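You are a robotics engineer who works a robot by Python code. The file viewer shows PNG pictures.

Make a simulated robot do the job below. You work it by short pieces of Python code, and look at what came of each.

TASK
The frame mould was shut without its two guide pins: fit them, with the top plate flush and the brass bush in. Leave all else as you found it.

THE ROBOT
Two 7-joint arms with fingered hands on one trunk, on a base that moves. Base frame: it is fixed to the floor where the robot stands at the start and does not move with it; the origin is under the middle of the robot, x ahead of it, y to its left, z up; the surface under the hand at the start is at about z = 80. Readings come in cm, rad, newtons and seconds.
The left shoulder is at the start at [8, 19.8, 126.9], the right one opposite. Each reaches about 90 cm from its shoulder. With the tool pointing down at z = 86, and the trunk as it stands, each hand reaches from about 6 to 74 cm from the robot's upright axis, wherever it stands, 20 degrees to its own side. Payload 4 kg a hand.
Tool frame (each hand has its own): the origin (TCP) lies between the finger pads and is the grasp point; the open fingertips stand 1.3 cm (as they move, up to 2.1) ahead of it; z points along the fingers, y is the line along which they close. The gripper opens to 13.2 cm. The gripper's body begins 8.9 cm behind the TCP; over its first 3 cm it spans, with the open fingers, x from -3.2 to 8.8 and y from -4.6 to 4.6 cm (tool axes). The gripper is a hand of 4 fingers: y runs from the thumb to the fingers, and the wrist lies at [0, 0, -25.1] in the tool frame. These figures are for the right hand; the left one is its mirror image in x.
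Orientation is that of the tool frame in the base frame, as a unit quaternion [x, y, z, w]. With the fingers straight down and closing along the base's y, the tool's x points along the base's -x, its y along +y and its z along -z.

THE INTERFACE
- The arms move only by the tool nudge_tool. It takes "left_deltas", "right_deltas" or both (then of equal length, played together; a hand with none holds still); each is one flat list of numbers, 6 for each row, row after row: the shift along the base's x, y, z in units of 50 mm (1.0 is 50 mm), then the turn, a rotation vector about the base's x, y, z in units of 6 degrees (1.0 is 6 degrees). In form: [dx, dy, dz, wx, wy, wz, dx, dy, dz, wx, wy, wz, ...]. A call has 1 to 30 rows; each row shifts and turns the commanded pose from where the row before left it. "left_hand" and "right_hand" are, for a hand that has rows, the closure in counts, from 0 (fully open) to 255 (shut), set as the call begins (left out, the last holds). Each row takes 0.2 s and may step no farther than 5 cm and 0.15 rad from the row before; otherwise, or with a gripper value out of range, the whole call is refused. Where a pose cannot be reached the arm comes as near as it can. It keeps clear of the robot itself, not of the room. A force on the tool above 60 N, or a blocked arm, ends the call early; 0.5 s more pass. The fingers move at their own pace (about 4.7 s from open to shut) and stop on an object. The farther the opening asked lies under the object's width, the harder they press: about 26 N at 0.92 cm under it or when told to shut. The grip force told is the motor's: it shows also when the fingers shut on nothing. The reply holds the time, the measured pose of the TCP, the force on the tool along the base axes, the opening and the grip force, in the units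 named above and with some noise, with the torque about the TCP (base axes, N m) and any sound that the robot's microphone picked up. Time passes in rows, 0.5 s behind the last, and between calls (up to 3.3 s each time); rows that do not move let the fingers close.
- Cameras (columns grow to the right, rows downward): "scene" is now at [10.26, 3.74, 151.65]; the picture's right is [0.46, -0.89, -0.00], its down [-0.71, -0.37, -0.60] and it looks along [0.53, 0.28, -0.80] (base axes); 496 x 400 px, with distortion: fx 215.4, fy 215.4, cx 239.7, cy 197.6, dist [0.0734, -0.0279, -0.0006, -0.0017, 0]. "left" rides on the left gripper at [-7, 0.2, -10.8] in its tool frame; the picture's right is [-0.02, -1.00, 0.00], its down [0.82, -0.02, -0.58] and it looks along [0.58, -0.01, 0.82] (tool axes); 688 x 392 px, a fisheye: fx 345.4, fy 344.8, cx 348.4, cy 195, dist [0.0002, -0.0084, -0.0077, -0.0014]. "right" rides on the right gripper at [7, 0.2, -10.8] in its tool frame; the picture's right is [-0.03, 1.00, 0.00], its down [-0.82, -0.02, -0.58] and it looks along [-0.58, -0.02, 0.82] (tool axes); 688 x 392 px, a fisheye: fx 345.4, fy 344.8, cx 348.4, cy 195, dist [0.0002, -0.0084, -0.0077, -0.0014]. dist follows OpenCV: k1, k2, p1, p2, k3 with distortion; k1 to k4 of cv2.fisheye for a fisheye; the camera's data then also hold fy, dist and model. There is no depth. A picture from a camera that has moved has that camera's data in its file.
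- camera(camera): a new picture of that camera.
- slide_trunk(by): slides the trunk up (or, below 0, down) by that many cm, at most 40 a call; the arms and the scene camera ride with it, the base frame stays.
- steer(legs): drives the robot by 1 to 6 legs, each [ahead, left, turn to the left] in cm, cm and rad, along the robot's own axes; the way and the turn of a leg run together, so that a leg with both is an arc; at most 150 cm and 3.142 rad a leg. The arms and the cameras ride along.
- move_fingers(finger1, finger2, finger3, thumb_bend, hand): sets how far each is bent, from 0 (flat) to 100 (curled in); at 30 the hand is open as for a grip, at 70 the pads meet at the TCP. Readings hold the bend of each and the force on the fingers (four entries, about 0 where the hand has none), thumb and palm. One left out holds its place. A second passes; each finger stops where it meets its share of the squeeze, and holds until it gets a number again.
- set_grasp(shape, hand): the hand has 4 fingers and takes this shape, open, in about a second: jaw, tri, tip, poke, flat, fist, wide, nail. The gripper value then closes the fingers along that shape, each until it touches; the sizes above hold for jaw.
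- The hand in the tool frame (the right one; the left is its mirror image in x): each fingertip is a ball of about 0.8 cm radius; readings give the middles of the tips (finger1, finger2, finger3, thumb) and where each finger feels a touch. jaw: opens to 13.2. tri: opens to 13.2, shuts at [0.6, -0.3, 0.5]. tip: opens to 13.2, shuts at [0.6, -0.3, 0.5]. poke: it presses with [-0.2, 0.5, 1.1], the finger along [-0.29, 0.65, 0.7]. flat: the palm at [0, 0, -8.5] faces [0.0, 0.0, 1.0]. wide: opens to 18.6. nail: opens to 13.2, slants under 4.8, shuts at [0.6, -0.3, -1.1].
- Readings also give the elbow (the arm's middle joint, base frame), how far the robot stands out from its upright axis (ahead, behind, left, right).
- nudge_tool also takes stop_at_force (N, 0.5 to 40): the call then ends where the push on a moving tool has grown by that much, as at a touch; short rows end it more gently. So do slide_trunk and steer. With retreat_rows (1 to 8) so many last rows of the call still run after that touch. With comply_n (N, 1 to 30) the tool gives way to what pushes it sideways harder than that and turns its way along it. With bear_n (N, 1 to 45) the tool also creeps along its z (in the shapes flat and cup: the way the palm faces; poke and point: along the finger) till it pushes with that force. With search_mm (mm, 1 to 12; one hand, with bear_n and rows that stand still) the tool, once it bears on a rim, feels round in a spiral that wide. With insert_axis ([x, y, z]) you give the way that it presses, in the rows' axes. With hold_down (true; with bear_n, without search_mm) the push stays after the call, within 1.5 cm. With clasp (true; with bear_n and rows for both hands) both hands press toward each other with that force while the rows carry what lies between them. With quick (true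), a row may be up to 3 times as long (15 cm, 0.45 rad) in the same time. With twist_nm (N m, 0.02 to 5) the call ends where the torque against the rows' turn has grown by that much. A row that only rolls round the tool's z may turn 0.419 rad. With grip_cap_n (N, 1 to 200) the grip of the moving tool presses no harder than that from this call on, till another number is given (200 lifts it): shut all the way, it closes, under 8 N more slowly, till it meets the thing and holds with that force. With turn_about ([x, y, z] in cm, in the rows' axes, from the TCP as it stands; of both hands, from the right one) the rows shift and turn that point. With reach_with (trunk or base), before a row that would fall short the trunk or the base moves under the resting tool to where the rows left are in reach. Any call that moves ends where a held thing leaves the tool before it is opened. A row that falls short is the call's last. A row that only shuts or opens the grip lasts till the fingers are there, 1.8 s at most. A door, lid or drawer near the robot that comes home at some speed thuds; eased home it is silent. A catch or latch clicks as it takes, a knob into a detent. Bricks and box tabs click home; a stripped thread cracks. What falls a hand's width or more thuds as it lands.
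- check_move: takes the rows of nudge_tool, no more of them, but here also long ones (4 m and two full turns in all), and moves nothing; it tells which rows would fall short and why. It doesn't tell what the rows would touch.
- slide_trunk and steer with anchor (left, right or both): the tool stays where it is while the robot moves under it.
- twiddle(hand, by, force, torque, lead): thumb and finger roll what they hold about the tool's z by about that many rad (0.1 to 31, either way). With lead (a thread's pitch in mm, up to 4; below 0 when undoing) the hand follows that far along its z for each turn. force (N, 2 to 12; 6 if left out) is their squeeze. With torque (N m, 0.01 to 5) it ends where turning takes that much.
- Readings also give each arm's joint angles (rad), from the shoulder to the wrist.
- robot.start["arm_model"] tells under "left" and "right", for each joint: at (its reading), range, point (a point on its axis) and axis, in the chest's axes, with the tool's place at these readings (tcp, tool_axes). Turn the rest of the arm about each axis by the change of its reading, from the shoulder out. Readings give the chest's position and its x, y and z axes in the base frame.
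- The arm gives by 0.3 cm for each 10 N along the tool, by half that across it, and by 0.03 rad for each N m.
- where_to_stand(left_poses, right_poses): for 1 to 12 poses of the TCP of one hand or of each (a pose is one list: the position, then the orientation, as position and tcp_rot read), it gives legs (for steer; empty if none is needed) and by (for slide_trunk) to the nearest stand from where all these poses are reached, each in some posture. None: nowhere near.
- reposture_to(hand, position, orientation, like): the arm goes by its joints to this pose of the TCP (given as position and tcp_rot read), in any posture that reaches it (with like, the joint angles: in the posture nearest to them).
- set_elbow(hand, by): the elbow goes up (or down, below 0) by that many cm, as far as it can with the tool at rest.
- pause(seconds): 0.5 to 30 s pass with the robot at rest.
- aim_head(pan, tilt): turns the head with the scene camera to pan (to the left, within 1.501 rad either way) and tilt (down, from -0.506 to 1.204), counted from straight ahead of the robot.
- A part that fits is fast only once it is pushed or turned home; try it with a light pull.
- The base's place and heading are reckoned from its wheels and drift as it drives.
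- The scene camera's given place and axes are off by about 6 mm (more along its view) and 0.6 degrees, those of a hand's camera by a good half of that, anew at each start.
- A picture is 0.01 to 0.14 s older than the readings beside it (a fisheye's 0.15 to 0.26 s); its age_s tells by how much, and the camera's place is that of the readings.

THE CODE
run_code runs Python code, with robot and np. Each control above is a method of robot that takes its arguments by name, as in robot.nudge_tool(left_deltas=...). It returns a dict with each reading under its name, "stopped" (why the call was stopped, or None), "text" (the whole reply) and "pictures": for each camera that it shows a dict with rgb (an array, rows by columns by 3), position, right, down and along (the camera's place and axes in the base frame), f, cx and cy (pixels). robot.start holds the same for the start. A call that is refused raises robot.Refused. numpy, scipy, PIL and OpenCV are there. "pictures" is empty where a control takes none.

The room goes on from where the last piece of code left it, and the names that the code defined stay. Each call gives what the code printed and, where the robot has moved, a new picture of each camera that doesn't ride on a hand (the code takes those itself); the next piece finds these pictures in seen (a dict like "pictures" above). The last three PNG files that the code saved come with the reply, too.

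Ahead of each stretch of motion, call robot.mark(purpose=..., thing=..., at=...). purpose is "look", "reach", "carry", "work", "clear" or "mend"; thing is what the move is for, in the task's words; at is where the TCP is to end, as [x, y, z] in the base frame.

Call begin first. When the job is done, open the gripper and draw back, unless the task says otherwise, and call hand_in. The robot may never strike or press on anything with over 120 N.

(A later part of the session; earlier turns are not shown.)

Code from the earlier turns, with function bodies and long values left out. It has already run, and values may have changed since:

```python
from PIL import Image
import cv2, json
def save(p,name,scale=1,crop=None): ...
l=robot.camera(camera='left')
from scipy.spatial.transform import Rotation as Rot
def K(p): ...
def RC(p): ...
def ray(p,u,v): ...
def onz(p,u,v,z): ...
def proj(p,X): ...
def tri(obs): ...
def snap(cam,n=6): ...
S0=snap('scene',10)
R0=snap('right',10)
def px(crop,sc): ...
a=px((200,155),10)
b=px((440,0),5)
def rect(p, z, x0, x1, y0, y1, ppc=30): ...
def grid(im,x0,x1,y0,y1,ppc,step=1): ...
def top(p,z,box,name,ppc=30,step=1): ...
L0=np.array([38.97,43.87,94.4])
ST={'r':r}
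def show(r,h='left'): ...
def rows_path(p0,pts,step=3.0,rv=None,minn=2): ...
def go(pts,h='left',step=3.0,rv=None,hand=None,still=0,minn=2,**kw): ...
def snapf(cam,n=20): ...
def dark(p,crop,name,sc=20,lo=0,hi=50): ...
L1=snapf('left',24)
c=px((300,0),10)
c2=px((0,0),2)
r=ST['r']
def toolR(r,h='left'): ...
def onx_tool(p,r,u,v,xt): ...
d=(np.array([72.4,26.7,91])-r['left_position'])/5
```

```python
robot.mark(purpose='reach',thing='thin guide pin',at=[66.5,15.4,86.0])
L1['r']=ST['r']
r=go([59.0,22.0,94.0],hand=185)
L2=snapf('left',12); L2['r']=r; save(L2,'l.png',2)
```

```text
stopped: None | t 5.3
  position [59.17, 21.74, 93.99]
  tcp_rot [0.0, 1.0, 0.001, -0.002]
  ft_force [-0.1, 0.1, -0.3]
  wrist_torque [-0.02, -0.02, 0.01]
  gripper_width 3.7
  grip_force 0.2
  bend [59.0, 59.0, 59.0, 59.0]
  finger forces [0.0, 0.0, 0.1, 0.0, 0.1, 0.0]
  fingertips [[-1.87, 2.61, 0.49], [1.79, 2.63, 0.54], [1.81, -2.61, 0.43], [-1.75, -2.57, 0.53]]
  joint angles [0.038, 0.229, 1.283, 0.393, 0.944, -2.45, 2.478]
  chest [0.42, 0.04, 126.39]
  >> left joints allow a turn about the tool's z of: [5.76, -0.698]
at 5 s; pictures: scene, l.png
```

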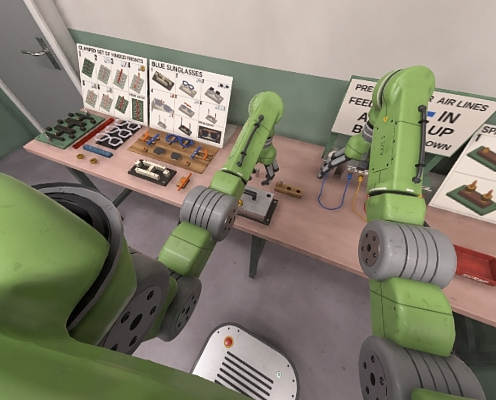

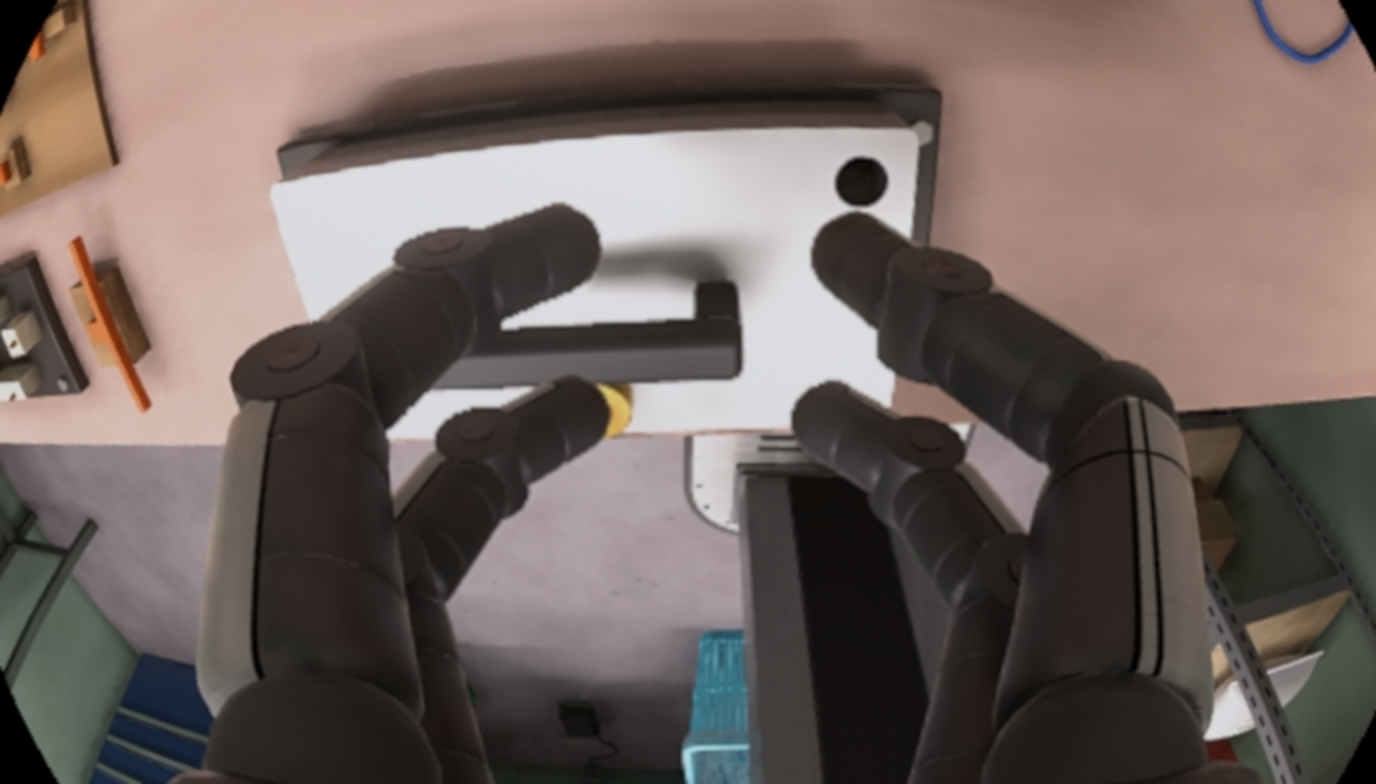

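```python
r=go([66.4,15.5,90.5])
L3=snapf('left',12); L3['r']=r; save(L3,'l.png',2); save(L3,'l2.png',8,(290,20,440,140))
```

```text
stopped: None | t 6.9
  position [66.44, 15.47, 90.4]
  tcp_rot [0.0, 1.0, 0.0, -0.001]
  ft_force [0.1, 0.6, 1.0]
  wrist_torque [0.0, 0.0, 0.01]
  gripper_width 3.7
  grip_force 0.0
  bend [59.0, 59.0, 59.0, 59.0]
  finger forces [0.1, 0.0, 0.1, 0.0, 0.1, 0.0]
  fingertips [[-1.87, 2.61, 0.49], [1.79, 2.63, 0.54], [1.81, -2.61, 0.43], [-1.75, -2.57, 0.53]]
  joint angles [-0.073, 0.665, 0.764, 0.304, 0.745, -2.15, 2.389]
  chest [0.41, 0.03, 126.4]
  >> left joints allow a turn about the tool's z of: [5.585, -0.698]
at 7 s; pictures: scene, l.png, l2.png
```

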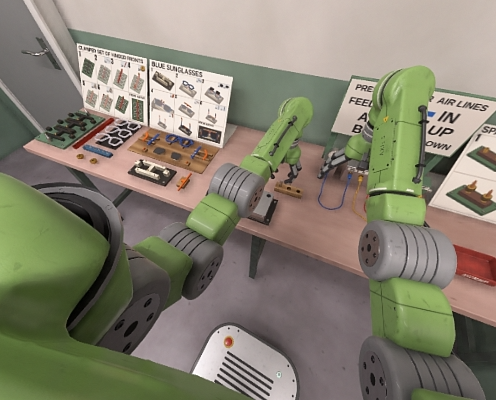

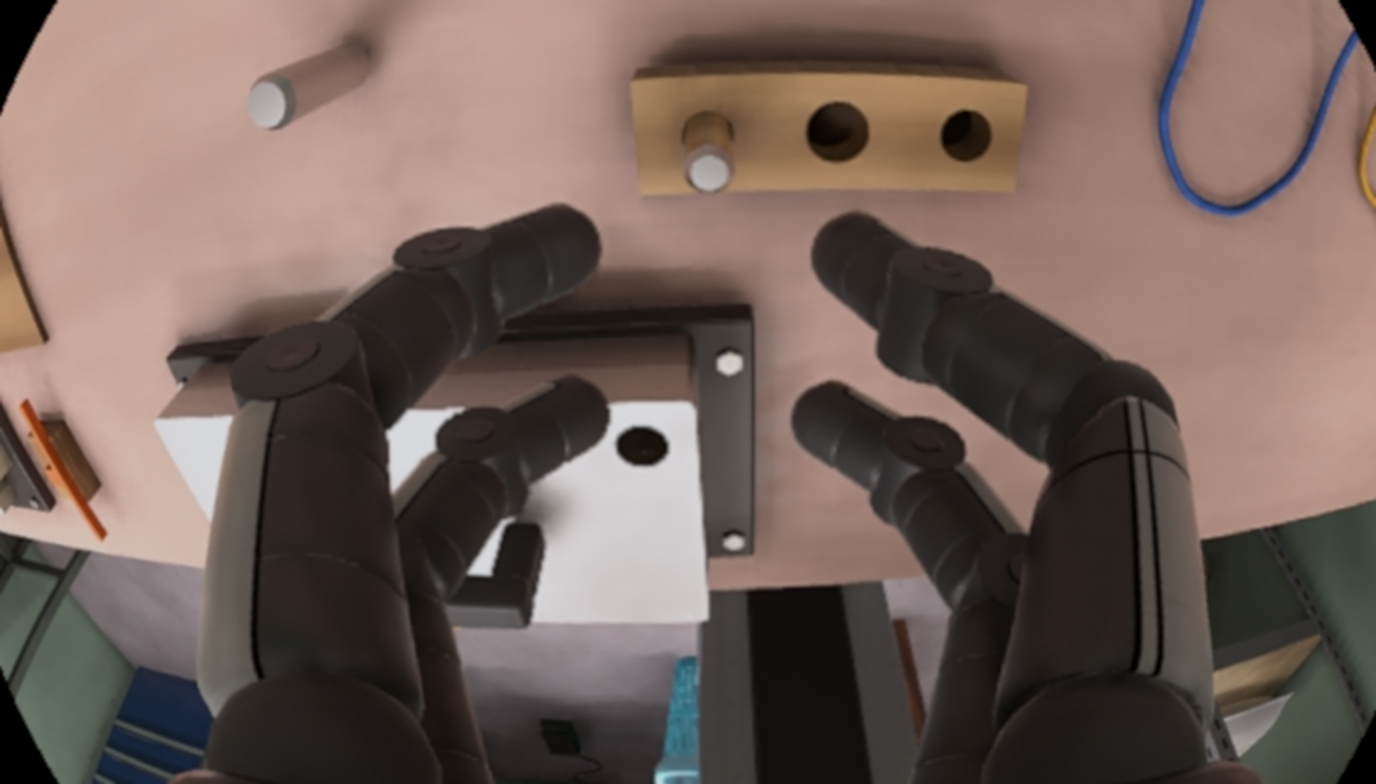

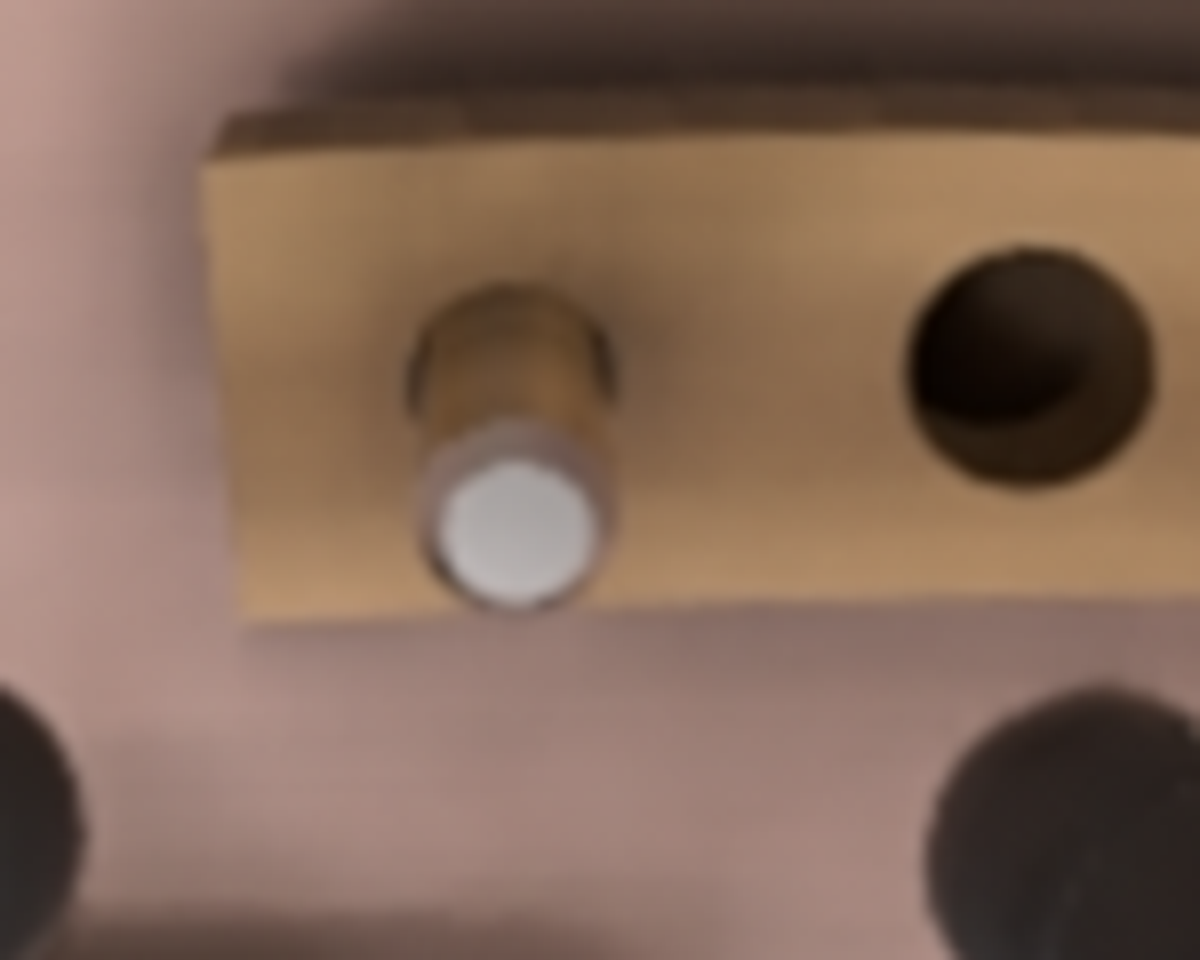

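```python
from scipy.ndimage import map_coordinates, gaussian_filter1d
from scipy.optimize import least_squares
def img(p): return p['f32'] if 'f32' in p else p['rgb'].astype(float)
def edges(p,c,r0,angs,w=4,ry=None):
    I=img(p); out=[]; ry=ry or r0
    for t in np.radians(angs):
        b0=np.array(c)+[r0*np.cos(t),ry*np.sin(t)]; n=np.array([np.cos(t)/r0,np.sin(t)/ry]); n/=np.linalg.norm(n)
        s=np.arange(-w,w,.1); q=b0+s[:,None]*n
        pr=np.array([map_coordinates(I[...,k],[q[:,1],q[:,0]],order=1,mode='nearest') for k in range(3)])
        g=np.linalg.norm(gaussian_filter1d(pr,6,axis=1,order=1),axis=0); out.append(q[np.argmax(g)])
    return np.array(out)
def camray(p,uv):
    pt=np.array(uv,float).reshape(-1,1,2)
    n=(cv2.fisheye.undistortPoints(pt,K(p),np.array(p['dist'])) if p['model']=='fisheye' else cv2.undistortPoints(pt,K(p),np.array(p['dist']))).reshape(-1,2)
    d=np.c_[n,np.ones(len(n))]; return d/np.linalg.norm(d,axis=1)[:,None]
def cone(p,E):
    D=camray(p,E); m=np.linalg.lstsq(D,np.ones(len(D)),rcond=None)[0]; ax=m/np.linalg.norm(m); an=np.arccos(D@ax); return ax,an.mean(),an.std()*345
def ell(p,c,rx,ry=None,w=3):
    for _ in range(2):
        E=edges(p,c,rx,np.arange(0,360,10),w,ry); (cx,cy),(A,B),an=cv2.fitEllipse(E.astype(np.float32)); c=(cx,cy)
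    return np.array(c),E
tipsE={}
vis=cv2.resize(L3['rgb'],None,fx=4,fy=4,interpolation=cv2.INTER_CUBIC)
Rm=toolR(L3['r']); o=Rm.T@(L3['position']-np.array(L3['r']['left_position'])); print('cam in tool',o)
for nm,c_,r0,angs,T in [('f1',(279,122.5),20.5,np.arange(-90,60,8),(-1.8,2.62,.5)),('th',(427,127),20.5,np.arange(130,280,8),(-1.8,-2.62,.5)),('f2',(286,206),18,np.arange(-90,50,8),(1.8,2.62,.5)),('f3',(414,209),18,np.arange(130,280,8),(1.8,-2.62,.5))]:
    E=edges(L3,c_,r0,angs); tipsE[nm]=(E,T); ax,an,sd=cone(L3,E)
    d=Rm.T@RC(L3)@ax; dist=np.linalg.norm(np.array(T)-o)
    print(nm,'centre by range',o+d*dist,'radius',dist*np.sin(an),'sd',sd)
    for e in E: cv2.circle(vis,tuple(((e+.5)*4).astype(int)),1,(0,255,0),-1)
for nm,p,c_,rx,ry in [('holeR L3',L3,(320.5,222.5),13,10),('holeR L2',L2,(430.5,90.5),13,12.5),('holeL L1',L1,(352,12),11.3,10.5),('pinB L3',L3,(354.3,86),9.7,9),('h2 L3',L3,(418.5,65.5),15.5,15),('h3 L3',L3,(483,67.5),12.5,12.5),('pinA L3',L3,(133.5,52),9.5,11.5),('holeR R0',R0,b(709,289),6.3,7.8),('h2 R0',R0,b(352,638),7.2,7.2),('h3 R0',R0,b(188,645),6.7,6.7)]:
    cc,E=ell(p,c_,rx,ry,2.2); print(nm,cc); tipsE[nm]=(cc,E)
    if p is L3:
        for e in E: cv2.circle(vis,tuple(((e+.5)*4).astype(int)),1,(0,255,0),-1)
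Image.fromarray(vis[50:1300,280:2100]).save('v.png')
save(L2,'l2.png',4,(120,30,490,230))
```

```text
cam in tool [ -7.04   0.21 -10.92]
f1 centre by range [-2.05  2.64  0.61] radius 0.7766073331823141 sd 0.40465203677318073
th centre by range [-2.02 -2.81  0.55] radius 0.8160608909697173 sd 0.21296849582185937
f2 centre by range [1.76 2.7  0.51] radius 0.8369957934310386 sd 0.3033900097952415
f3 centre by range [ 1.75 -2.81  0.49] radius 0.8234127074436276 sd 0.253596037144101
holeR L3 [320.63 222.71]
holeR L2 [430.31  90.52]
holeL L1 [351.82  12.25]
pinB L3 [354.18  86.02]
h2 L3 [418.38  65.61]
h3 L3 [482.62  67.46]
pinA L3 [132.74  51.86]
holeR R0 [581.3   57.56]
h2 R0 [509.99 127.42]
h3 R0 [477.11 128.74]
at 7 s; pictures: v.png, l2.png
```

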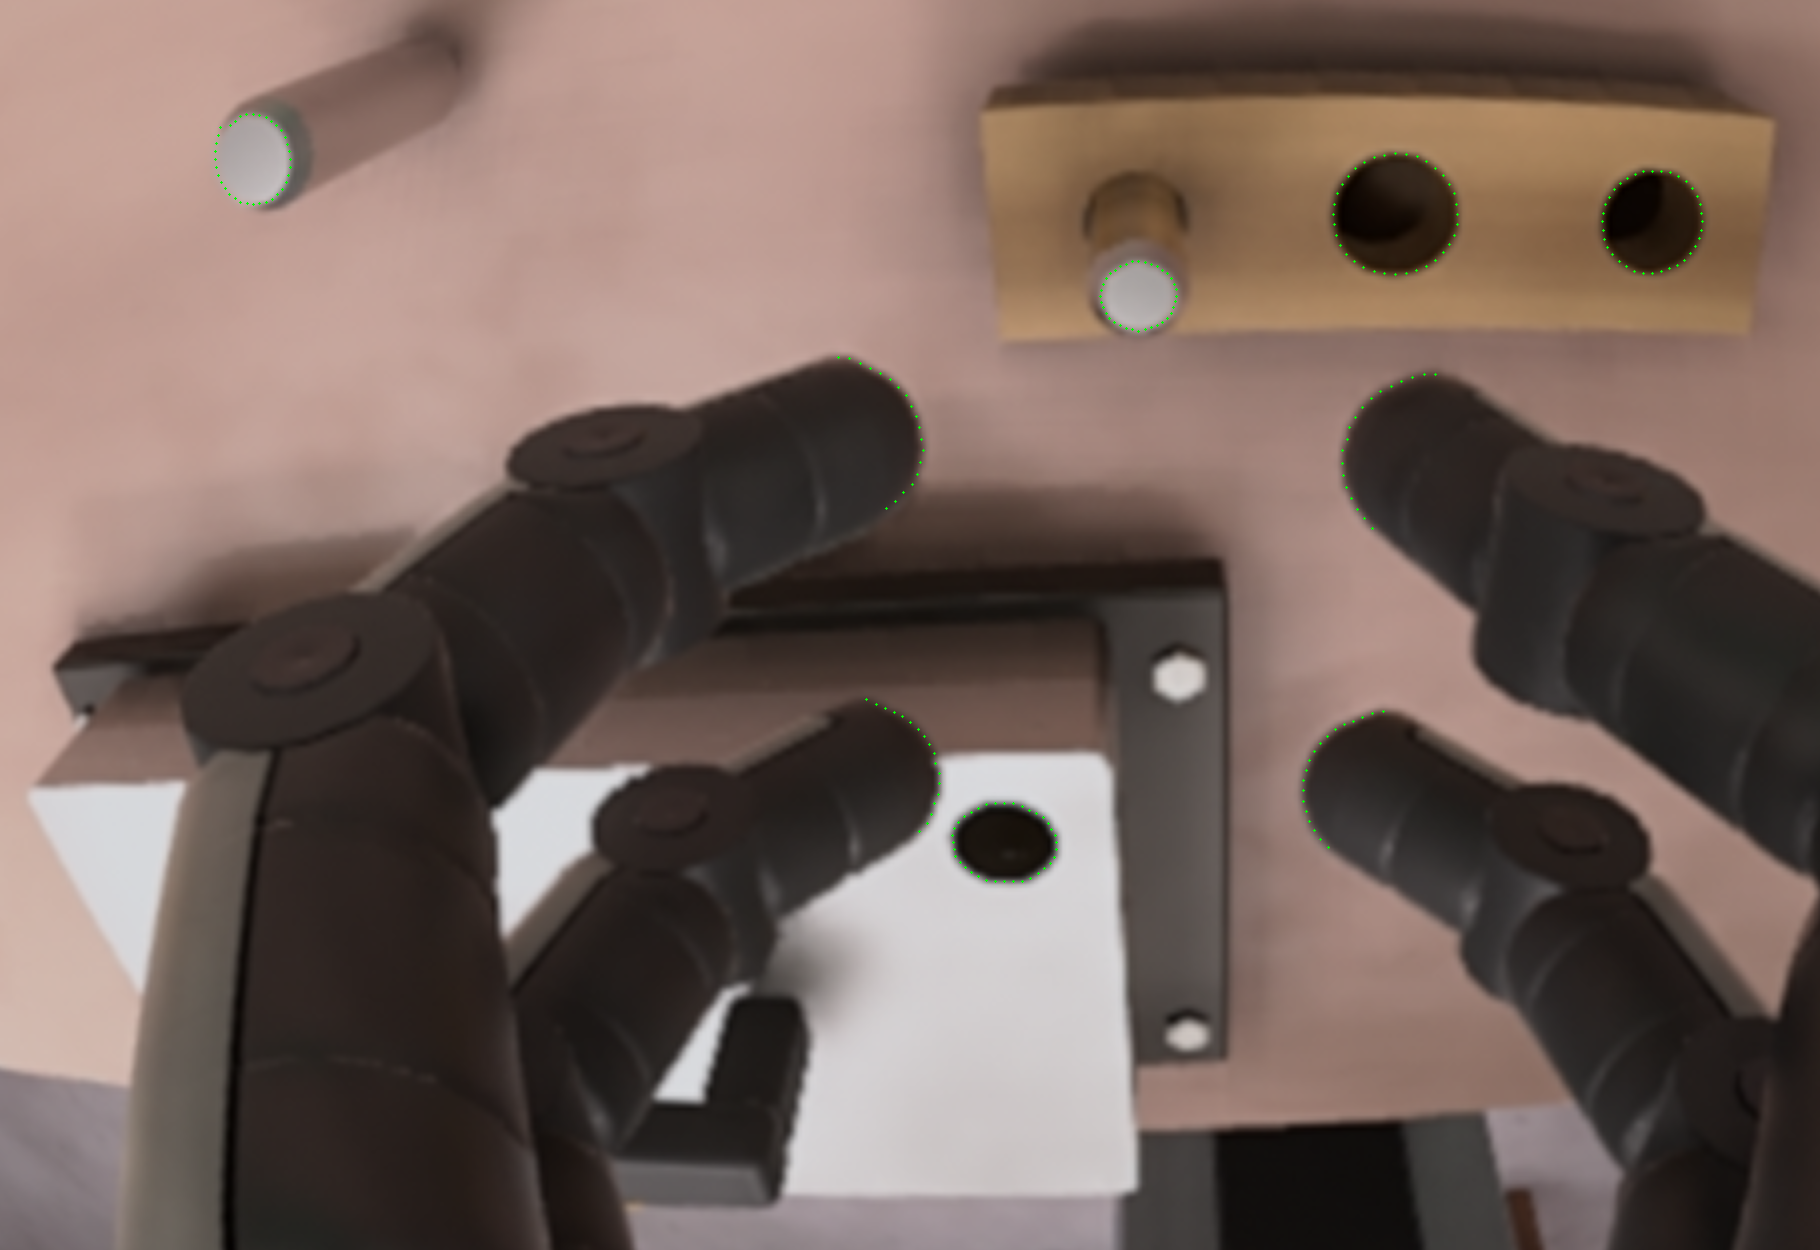

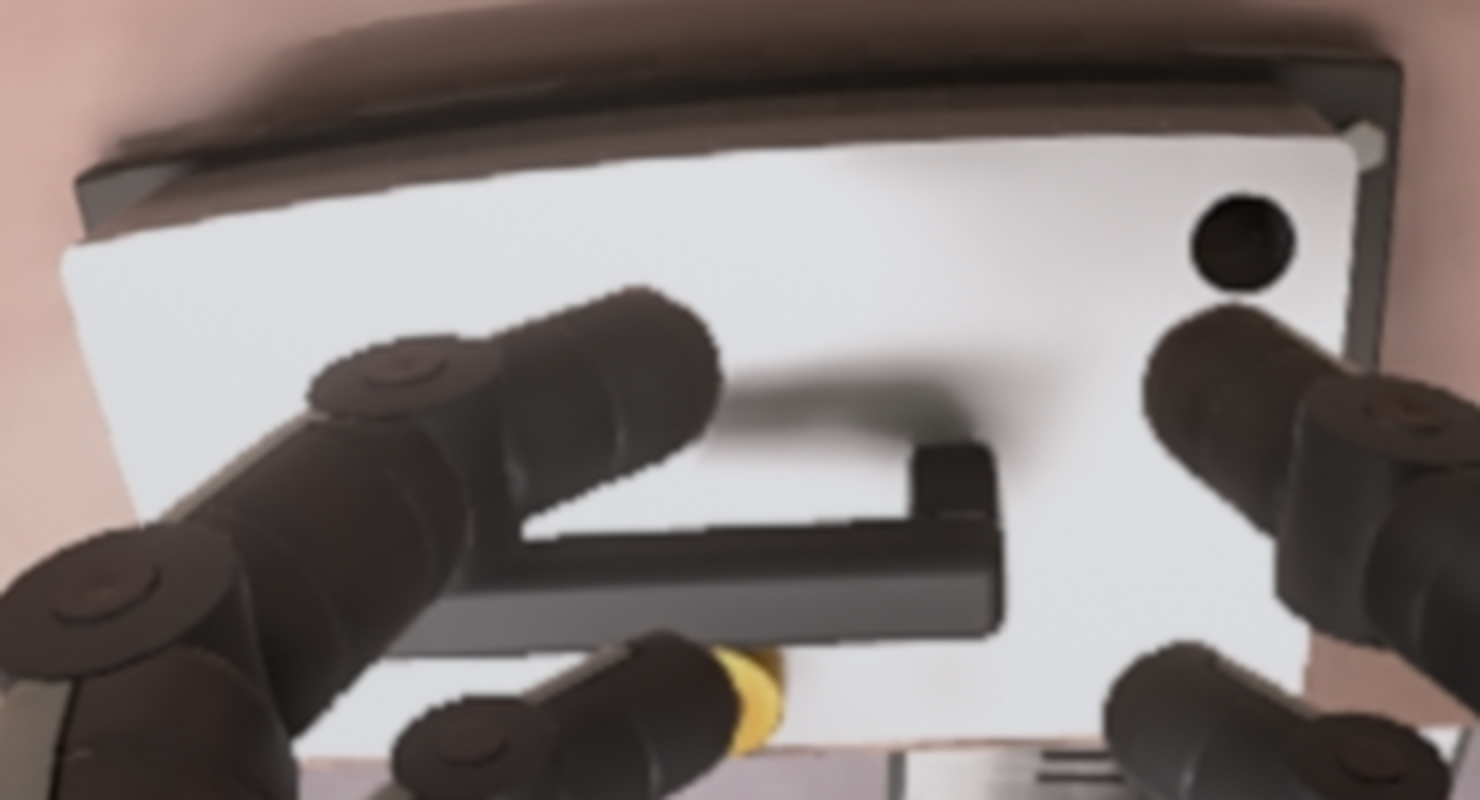

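```python
L0p=l['pictures']['left']
R00=Rot.from_quat([-0.001,1,0,0]).as_matrix()
MP=R00.T@(L0p['position']-L0); MR=R00.T@RC(L0p); print(MP,MR)
def tool_of(p):
    Rt=RC(p)@MR.T; return p['position']-Rt@MP,Rt
for p in (L1,L2,L3): print(tool_of(p)[0],p['r']['left_position'])
v3=lambda x,y:((x+280+.5)/4-.5,(y+50+.5)/4-.5); v2=px((120,30),4)
OBS=[]
def add(n,cam,p,uv,s=.5): OBS.append((n,cam,p,camray(p,uv)[0],s))
add('holeR','L',L3,tipsE['holeR L3'][0],.4);add('holeR','L',L2,tipsE['holeR L2'][0],.4);add('holeR','R',R0,tipsE['holeR R0'][0],.4);add('holeR','S',S0,a(688,411),.4)
add('holeL','L',L1,tipsE['holeL L1'][0],.4);add('holeL','S',S0,a(187,416),.4)
add('h2','L',L3,tipsE['h2 L3'][0]);add('h2','R',R0,tipsE['h2 R0'][0]);add('h2','S',S0,a(888,339))
add('h3','L',L3,tipsE['h3 L3'][0]);add('h3','R',R0,tipsE['h3 R0'][0]);add('h3','S',S0,a(982,367))
add('pinA','L',L3,tipsE['pinA L3'][0]);add('pinA','R',R0,b(897,802));add('pinA','S',S0,a(579,145),.7)
add('pinB','L',L3,tipsE['pinB L3'][0]);add('pinB','S',S0,a(815,268),.7)
add('screwFR','L',L3,v3(1179,678));add('screwFR','L',L2,v2(1362,146),1);add('screwFR','R',R0,b(509,271));add('screwFR','S',S0,a(752,470))
add('screwNR','L',L3,v3(1187,1035));add('screwNR','S',S0,a(680,654))
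add('screwNL','L',L1,c(88,214));add('screwNL','S',S0,a(124,462))
add('FR','L',L3,v3(1112,752),1);add('FR','L',L2,v2(1357,137),1);add('FR','R',R0,b(635,366),1);add('FR','S',S0,a(741,400),1)
add('FL','L',L3,v3(26,789),1);add('FL','L',L2,v2(57,250),1);add('FL','R',R0,b(1226,440),1)
add('NR','L',L3,v3(1138,1194),1);add('NR','L',L1,c2(1251,125),1);add('NR','S',S0,a(650,615),1)
add('NL','L',L1,c(230,430),1);add('NL','S',S0,a(130,440),1)
add('bFR','L',L3,v3(1774,121),1);add('bFR','R',R0,b(106,722),1)
add('bNR','L',L3,v3(1750,334),1);add('bNR','R',R0,b(110,574),1)
add('bNL','L',L3,v3(1002,343),1);add('bNL','R',R0,b(580,565),1)
TIPS=[(cone(L3,tipsE[k][0])[0],np.array(tipsE[k][1])) for k in ['f1','th','f2','f3']]
for c_,r0,angs,T in [((161,126),18,np.arange(-120,40,8),(-1.8,7.4,.5)),((542,135),18,np.arange(140,300,8),(-1.8,-7.4,.5)),((180,203),16.5,np.arange(-120,20,8),(1.8,7.4,.5))]:
    E=edges(L0p,c_,r0,angs); ax,an,sd=cone(L0p,E); TIPS.append((ax,np.array(T))); print(MP+MR@ax*np.linalg.norm(T-MP),sd)
def BA(same=[('holeR','holeL','FR','FL','NR','NL'),('h2','h3','bFR','bNR','bNL'),('screwFR','screwNR','screwNL')],tipsig=3,quiet=False):
    names=sorted(set(o[0] for o in OBS)); views=[]
    for o in OBS:
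        if o[1]=='L' and not any(o[2] is v for v in views): views.append(o[2])
    vi=[next((i for i,v in enumerate(views) if v is o[2]),None) for o in OBS]; RCs=[RC(o[2]) for o in OBS]
    X0=[]
    for n in names:
        A=np.eye(3)*1e-6;bb=np.array([60,25,85])*1e-6
        for o in OBS:
            if o[0]==n: d=RC(o[2])@o[3];M=np.eye(3)-np.outer(d,d);A=A+M;bb=bb+M@o[2]['position']
        X0.append(np.linalg.solve(A,bb))
    ci={'L':0,'R':1,'S':2}; nv=len(views)
    def f(x,parts=False):
        C=x[:18].reshape(3,6);V=x[18:18+6*nv].reshape(-1,6);X=dict(zip(names,x[18+6*nv:].reshape(-1,3)));res=[]
        CR=[Rot.from_rotvec(cc[3:]).as_matrix() for cc in C];VR=[Rot.from_rotvec(cc[3:]).as_matrix() for cc in V]
        for (n,cam,p,d,s),k,Rc in zip(OBS,vi,RCs):
            q=Rc.T@(X[n]-p['position'])
            if k is not None: q=VR[k].T@(q-V[k,:3])
            q=CR[ci[cam]].T@(q-C[ci[cam],:3]); res.append((q/np.linalg.norm(q)-d)*p['f']/s)
        if parts: return res
        for ax,T in TIPS:
            q=CR[0].T@(MR.T@(T-MP)-C[0,:3]); res.append((q/np.linalg.norm(q)-ax)*345/tipsig)
        res.append((C/np.array([[.2]*3+[.004]*3,[.2]*3+[.004]*3,[.4,.4,.7]+[.007]*3])).ravel())
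        res.append((V/np.array([.03]*3+[.001]*3)).ravel())
        for g in same:
            z=np.array([X[n][2] for n in g]); res.append((z-z.mean())/.02)
        return np.concatenate(res)
    sol=least_squares(f,np.r_[np.zeros(18+6*nv),np.ravel(X0)]); x=sol.x; sd=np.sqrt(np.diag(np.linalg.inv(sol.jac.T@sol.jac+1e-6*np.eye(len(x)))))
    C=x[:18].reshape(3,6); X=dict(zip(names,x[18+6*nv:].reshape(-1,3)))
    if not quiet:
        print('cost',sol.cost); print(np.c_[C[:,:3],np.degrees(C[:,3:])])
        for n,s_ in zip(names,sd[18+6*nv:].reshape(-1,3)): print(n,X[n],s_)
        print([(o[0],o[1],round(float(np.linalg.norm(e)),1)) for o,e in zip(OBS,f(x,True)) if np.linalg.norm(e)>1.5])
    return C,X
C,X=BA()
def fix(p,k=0):
    q=dict(p); Rc=RC(p); q['position']=p['position']+Rc@C[k,:3]; Rn=Rc@Rot.from_rotvec(C[k,3:]).as_matrix(); q['right'],q['down'],q['along']=Rn.T; return q
def circ(p,E,z):
    W=np.array([onz(p,*e,z)[:2] for e in E]); s=np.linalg.lstsq(np.c_[2*W,np.ones(len(W))],(W**2).sum(1),rcond=None)[0]; return s[:2],2*np.sqrt(s[2]+s[:2]@s[:2])
for k,p,n in [('holeR L3',L3,'holeR'),('holeR L2',L2,'holeR'),('holeL L1',L1,'holeL'),('pinB L3',L3,'pinB'),('pinA L3',L3,'pinA'),('h2 L3',L3,'h2'),('h3 L3',L3,'h3')]: print(k,circ(fix(p),tipsE[k][1],X[n][2]))
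v8=px((290,20),8)
print('hole1',onz(fix(L3),*v8(408,382),X['h2'][2]),onz(fix(L3),*v8(618,382),X['h2'][2]))
print('pinB sides',onz(fix(L3),*v8(420,520),X['pinB'][2]-.15),onz(fix(L3),*v8(618,520),X['pinB'][2]-.15))
```

```text
[ -6.88   0.09 -10.81] [[-0.02  0.82  0.58]
 [-1.   -0.02 -0.01]
 [ 0.   -0.58  0.82]]
[45.68 34.12 94.12] [45.56, 34.11, 94.22]
[59.14 21.82 93.87] [59.17, 21.74, 93.99]
[66.59 15.57 90.52] [66.44, 15.47, 90.4]
[-1.95  7.42  0.55] 0.11400460021839937
[-1.97 -7.7   0.37] 0.38186416982247995
[1.81 7.44 0.47] 0.19199969932181346
cost 11.64014709495422
[[-0.16  0.01  0.27 -0.18 -0.03 -0.14]
 [-0.19 -0.    0.17 -0.16 -0.18 -0.22]
 [ 0.    0.08  0.21 -0.15 -0.05  0.22]]
FL [59.97 36.22 85.13] [0.1  0.14 0.12]
FR [61.55 15.63 85.13] [0.09 0.07 0.12]
NL [48.87 35.78 85.13] [0.1  0.09 0.12]
NR [50.59 14.82 85.13] [0.12 0.1  0.12]
bFR [70.89  6.48 82.47] [0.09 0.1  0.14]
bNL [66.72 17.28 82.47] [0.09 0.08 0.14]
bNR [67.58  6.19 82.47] [0.1  0.1  0.14]
h2 [68.84 11.89 82.46] [0.08 0.07 0.14]
h3 [69.12  8.11 82.46] [0.08 0.08 0.14]
holeL [50.66 34.2  85.13] [0.08 0.07 0.12]
holeR [59.77 17.18 85.13] [0.08 0.06 0.12]
pinA [70.77 26.85 85.28] [0.08 0.13 0.18]
pinB [68.44 15.45 85.58] [0.13 0.06 0.36]
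screwFR [60.66 14.46 81.81] [0.09 0.07 0.14]
screwNL [49.75 36.94 81.81] [0.09 0.08 0.14]
screwNR [51.77 13.8  81.81] [0.14 0.08 0.14]
[('FL', 'R', 1.6)]
holeR L3 (array([59.78, 17.21]), np.float64(1.5731920870443477))
holeR L2 (array([59.75, 17.14]), np.float64(1.571777748824058))
holeL L1 (array([50.65, 34.2 ]), np.float64(1.2003855829631618))
pinB L3 (array([68.45, 15.48]), np.float64(0.8588046164292749))
pinA L3 (array([70.77, 26.9 ]), np.float64(1.2480845532576355))
h2 L3 (array([68.85, 11.91]), np.float64(1.7582638575704435))
h3 L3 (array([69.13,  8.13]), np.float64(1.5584165334849391))
hole1 [68.55 16.18 82.46] [68.59 14.75 82.46]
pinB sides [68.46 16.04 85.43] [68.5  14.89 85.43]
at 7 s; pictures: none, as the robot has not moved
```

```python
MP=np.array([-7,0.2,-10.8])
print([robot.camera(camera='left')['pictures']['left']['position'].tolist() for _ in range(4)])
print(robot.check_move(left_deltas=[0,0,0,0,0,0])['text'])
r=go([66.68,15.47,85.85],hand=205,step=1.5)
L4=snapf('left',10); L4['r']=r; save(L4,'l.png',2); save(L4,'l2.png',8,(280,40,430,170)); print(tool_of(L4)[0])
```

```text
[[73.5, 15.68, 101.31], [73.5, 15.68, 101.31], [73.5, 15.68, 101.31], [73.5, 15.68, 101.31]]
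every row is in reach
left fingertips at the last pose, as now bent (base frame): [[68.1, 18.2, 90.0], [64.5, 18.2, 90.0], [64.5, 13.0, 90.0], [68.1, 13.0, 90.0]]
stopped: None | t 8.2
  position [66.6, 15.63, 85.9]
  tcp_rot [0.0, 1.0, 0.0, -0.002]
  ft_force [-0.2, 0.0, 0.5]
  wrist_torque [-0.03, 0.0, -0.03]
  gripper_width 2.44
  grip_force 0.1
  bend [63.0, 63.0, 63.0, 63.0]
  finger forces [0.1, 0.0, 0.0, 0.1, 0.0, 0.1]
  fingertips [[-1.81, 2.05, 0.53], [1.83, 1.91, 0.5], [1.78, -1.95, 0.55], [-1.88, -2.04, 0.47]]
  joint angles [-0.072, 0.679, 0.637, 0.326, 0.668, -2.012, 2.311]
  chest [0.44, 0.03, 126.4]
  >> left joints allow a turn about the tool's z of: [5.411, -0.698]
[66.6  15.48 85.82]
at 8 s; pictures: scene, l.png, l2.png
```

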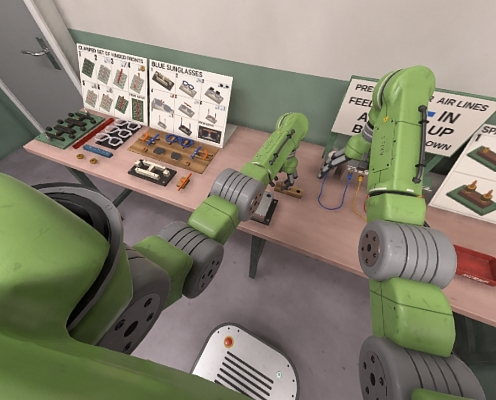

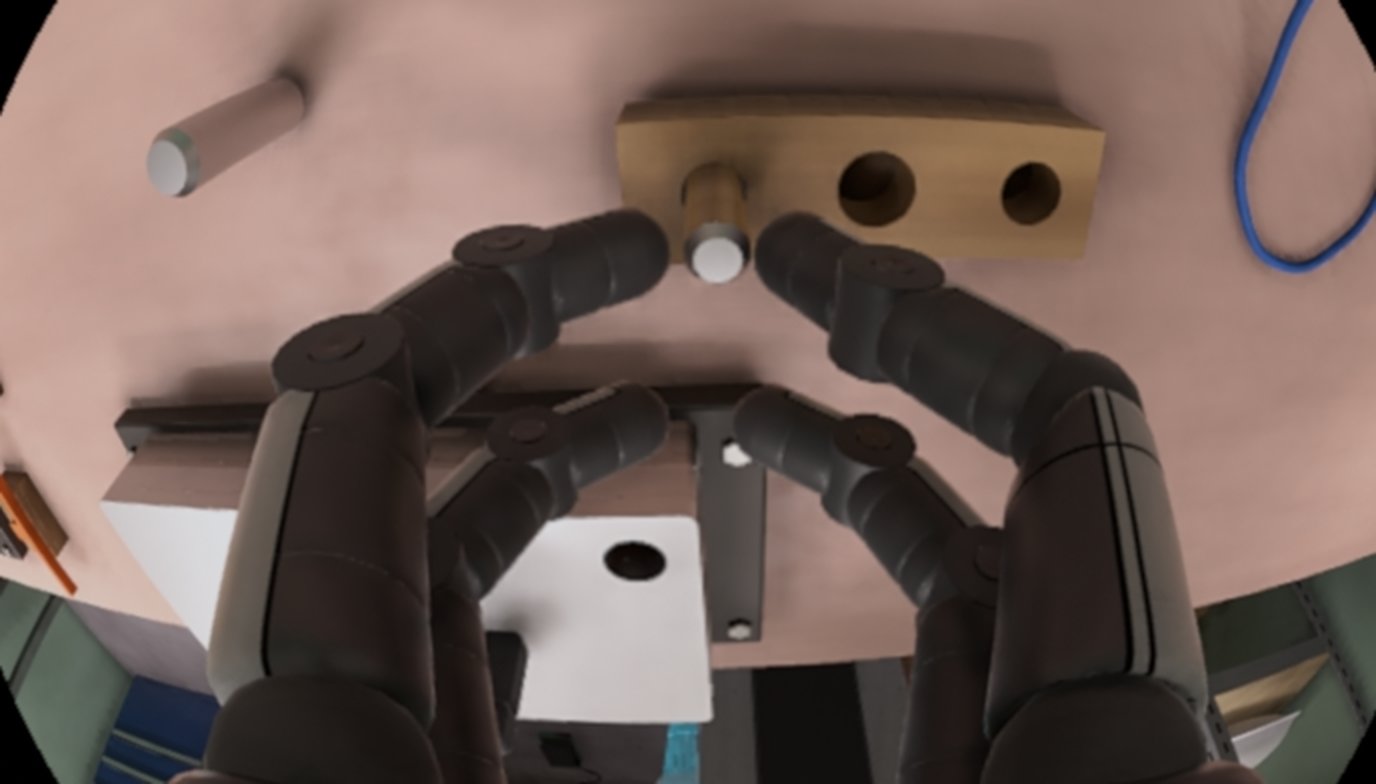

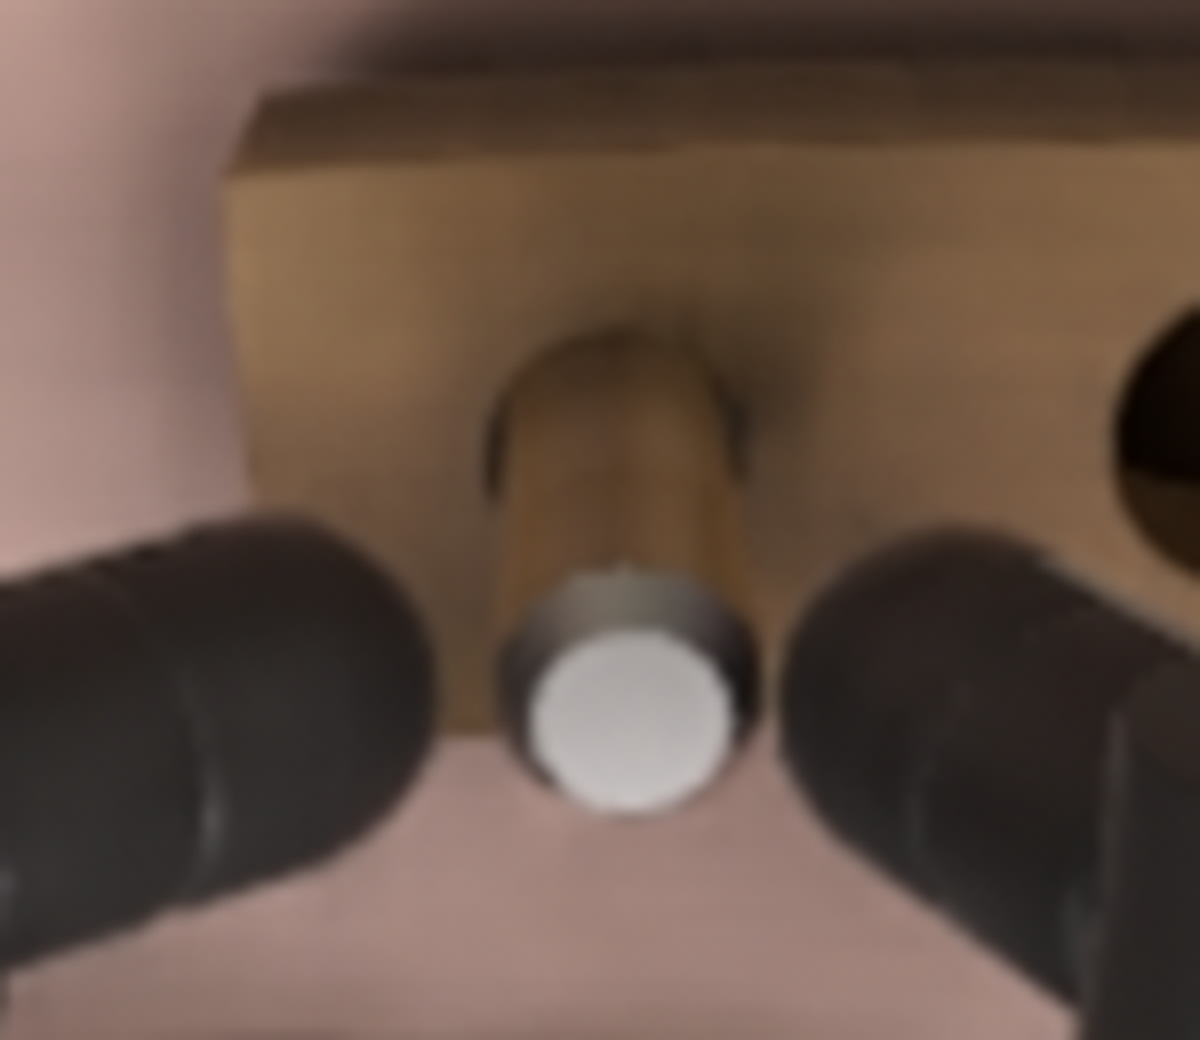

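```python
L4=snapf('left',10); L4['r']=r; save(L4,'l2.png',8,(280,40,430,170)); print(tool_of(L4)[0],L4['age_s'])
for nm,c_,rx,ry in [('holeR',(317.3,280),15,9.7),('pinB',(358.5,129.5),12.5,11.3),('h2',(438,94),19,18.5),('h3',(515.5,96.5),14.5,15.5),('pinA',(83.5,83),9.5,14)]:
    cc,E=ell(L4,c_,rx,ry,2.5); print(nm,cc); tipsE[nm+' L4']=(cc,E); add(nm,'L',L4,cc)
C,X=BA()
print(circ(fix(L4),tipsE['pinB L4'][1],X['pinB'][2]),circ(fix(L3),tipsE['pinB L3'][1],X['pinB'][2]))
t,Rt=tool_of(L4); print('pin top in tool',Rt.T@(onz(fix(L4),*tipsE['pinB L4'][0],X['pinB'][2])-t))
```

```text
[66.6  15.48 85.82] 0.225
holeR [317.08 280.18]
pinB [358.45 129.59]
h2 [437.89  94.26]
h3 [515.07  96.43]
pinA [82.75 83.49]
cost 26.434367209917788
[[-0.05  0.09  0.3  -0.28 -0.09 -0.18]
 [-0.34 -0.1   0.14 -0.07 -0.19 -0.31]
 [ 0.01  0.16  0.11 -0.24 -0.05  0.25]]
FL [59.79 36.26 85.  ] [0.1  0.13 0.11]
FR [61.39 15.51 85.  ] [0.08 0.07 0.11]
NL [48.73 35.71 85.  ] [0.1  0.08 0.11]
NR [50.43 14.66 85.  ] [0.11 0.09 0.11]
bFR [70.78  6.32 82.29] [0.09 0.09 0.12]
bNL [66.57 17.18 82.29] [0.09 0.08 0.12]
bNR [67.45  6.03 82.29] [0.09 0.09 0.12]
h2 [68.71 11.77 82.29] [0.07 0.06 0.12]
h3 [68.99  7.99 82.29] [0.07 0.07 0.12]
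holeL [50.53 34.12 85.  ] [0.08 0.06 0.11]
holeR [59.61 17.07 85.  ] [0.08 0.06 0.1 ]
pinA [70.62 26.83 85.08] [0.07 0.11 0.15]
pinB [68.35 15.32 85.58] [0.1  0.05 0.22]
screwFR [60.5  14.34 81.68] [0.08 0.06 0.12]
screwNL [49.61 36.88 81.68] [0.09 0.08 0.13]
screwNR [51.56 13.68 81.68] [0.13 0.08 0.13]
[('pinA', 'L', 1.5)]
(array([68.37, 15.31]), np.float64(0.8518520576709232)) (array([68.34, 15.38]), np.float64(0.8610712610932998))
pin top in tool [-1.78 -0.18  0.24]
at 8 s; pictures: l2.png
```

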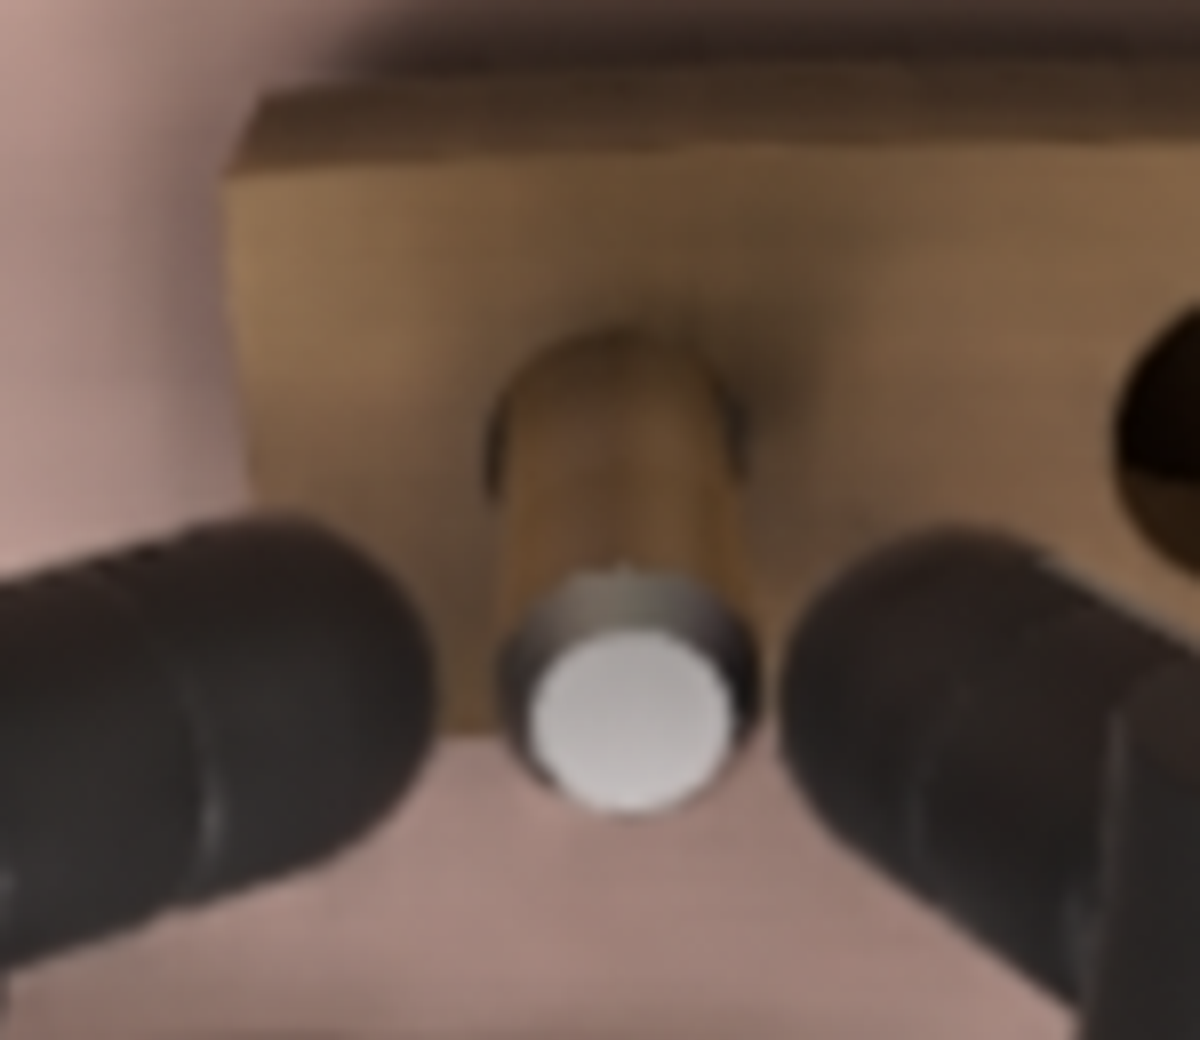

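```python
def rel(d,**kw): return go(np.array(ST['r']['left_position'])+np.array(d),**kw)
def hold(n=2,h='left',hand=None,**kw):
    a_={h+'_deltas':[0.]*(6*n)}
    if hand is not None: a_[h+'_hand']=int(hand)
    r=robot.nudge_tool(**a_,**kw); show(r,h); return r
r=rel([0,-0.1,-0.45],minn=1,still=1)
L5=snapf('left',6); L5['r']=r; save(L5,'l1.png',6,(280,40,430,170)); print(tool_of(L5)[0])
cc,E=ell(L5,(356,135),13,12,4); print(cc); t,Rt=tool_of(L5); print('pin top in tool',Rt.T@(onz(fix(L5),*cc,X['pinB'][2])-t),circ(fix(L5),E,X['pinB'][2]))
```

```text
stopped: None | t 9.3
  position [66.51, 15.5, 85.57]
  tcp_rot [0.0, 1.0, 0.0, -0.001]
  ft_force [-0.2, 0.7, 0.1]
  wrist_torque [0.01, 0.01, 0.01]
  gripper_width 2.51
  grip_force 0.0
  bend [62.0, 62.0, 62.0, 63.0]
  finger forces [0.0, 0.0, 0.0, 0.0, 0.0, 0.0]
  fingertips [[-1.82, 2.06, 0.51], [1.79, 2.1, 0.48], [1.86, -2.07, 0.52], [-1.83, -2.1, 0.49]]
  joint angles [-0.073, 0.674, 0.632, 0.33, 0.661, -2.002, 2.306]
  chest [0.43, 0.03, 126.39]
  >> left joints allow a turn about the tool's z of: [5.411, -0.698]
[66.54 15.43 85.5 ]
[356.22 135.61]
pin top in tool [-1.7  -0.1  -0.08] (array([68.23, 15.34]), np.float64(0.8658691440575694))
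at 9 s; pictures: scene, l1.png
```

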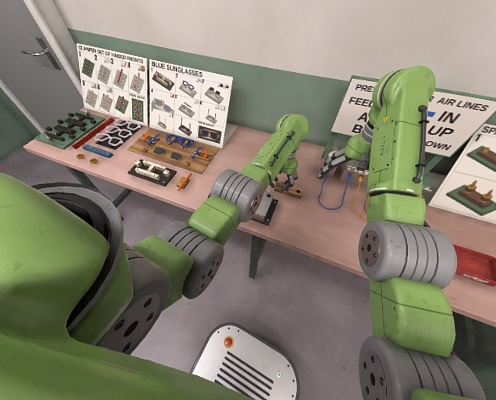

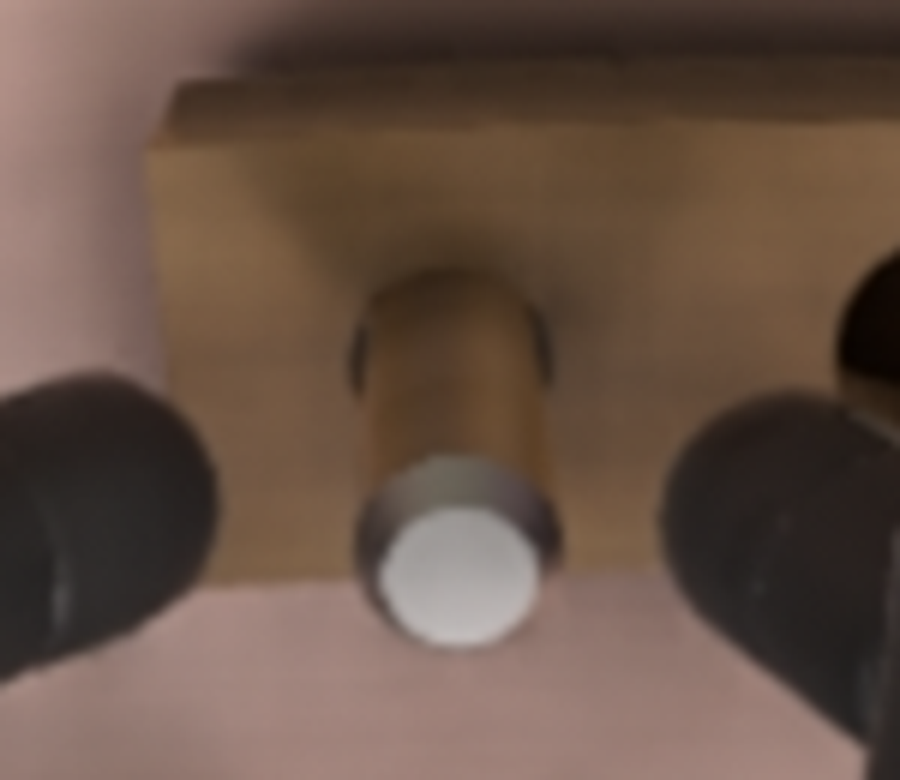

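```python
r=rel([-0.1,-0.1,-0.1],minn=1,still=6,hand=255,grip_cap_n=20)
L6=snapf('left',6); L6['r']=r; save(L6,'l1.png',6,(280,40,430,170)); save(L6,'l.png',1.5); print(tool_of(L6)[0])
```

```text
stopped: None | t 11.0
  position [66.45, 15.5, 85.33]
  tcp_rot [0.0, 1.0, 0.0, -0.001]
  ft_force [-0.6, 0.0, -0.2]
  wrist_torque [0.0, 0.01, -0.01]
  gripper_width 0.53
  grip_force 20.0
  bend [68.0, 72.0, 72.0, 68.0]
  finger forces [17.6, 0.0, 0.0, 0.1, 17.6, 0.0]
  fingertips [[-1.83, 1.11, 0.37], [1.74, 0.53, 0.41], [1.83, -0.51, 0.4], [-1.76, -0.99, 0.45]]
  joint angles [-0.073, 0.67, 0.634, 0.33, 0.661, -2.0, 2.306]
  chest [0.44, 0.02, 126.39]
  >> left_mean force: [-0.01, 0.04, 0.08]
  >> left_touch: [[-1.78, 0.73, 0.35], -, -, [-1.9, -0.45, 0.46]]
  >> left joints allow a turn about the tool's z of: [5.411, -0.698]
[66.48 15.42 85.23]
at 11 s; pictures: scene, l1.png, l.png
```

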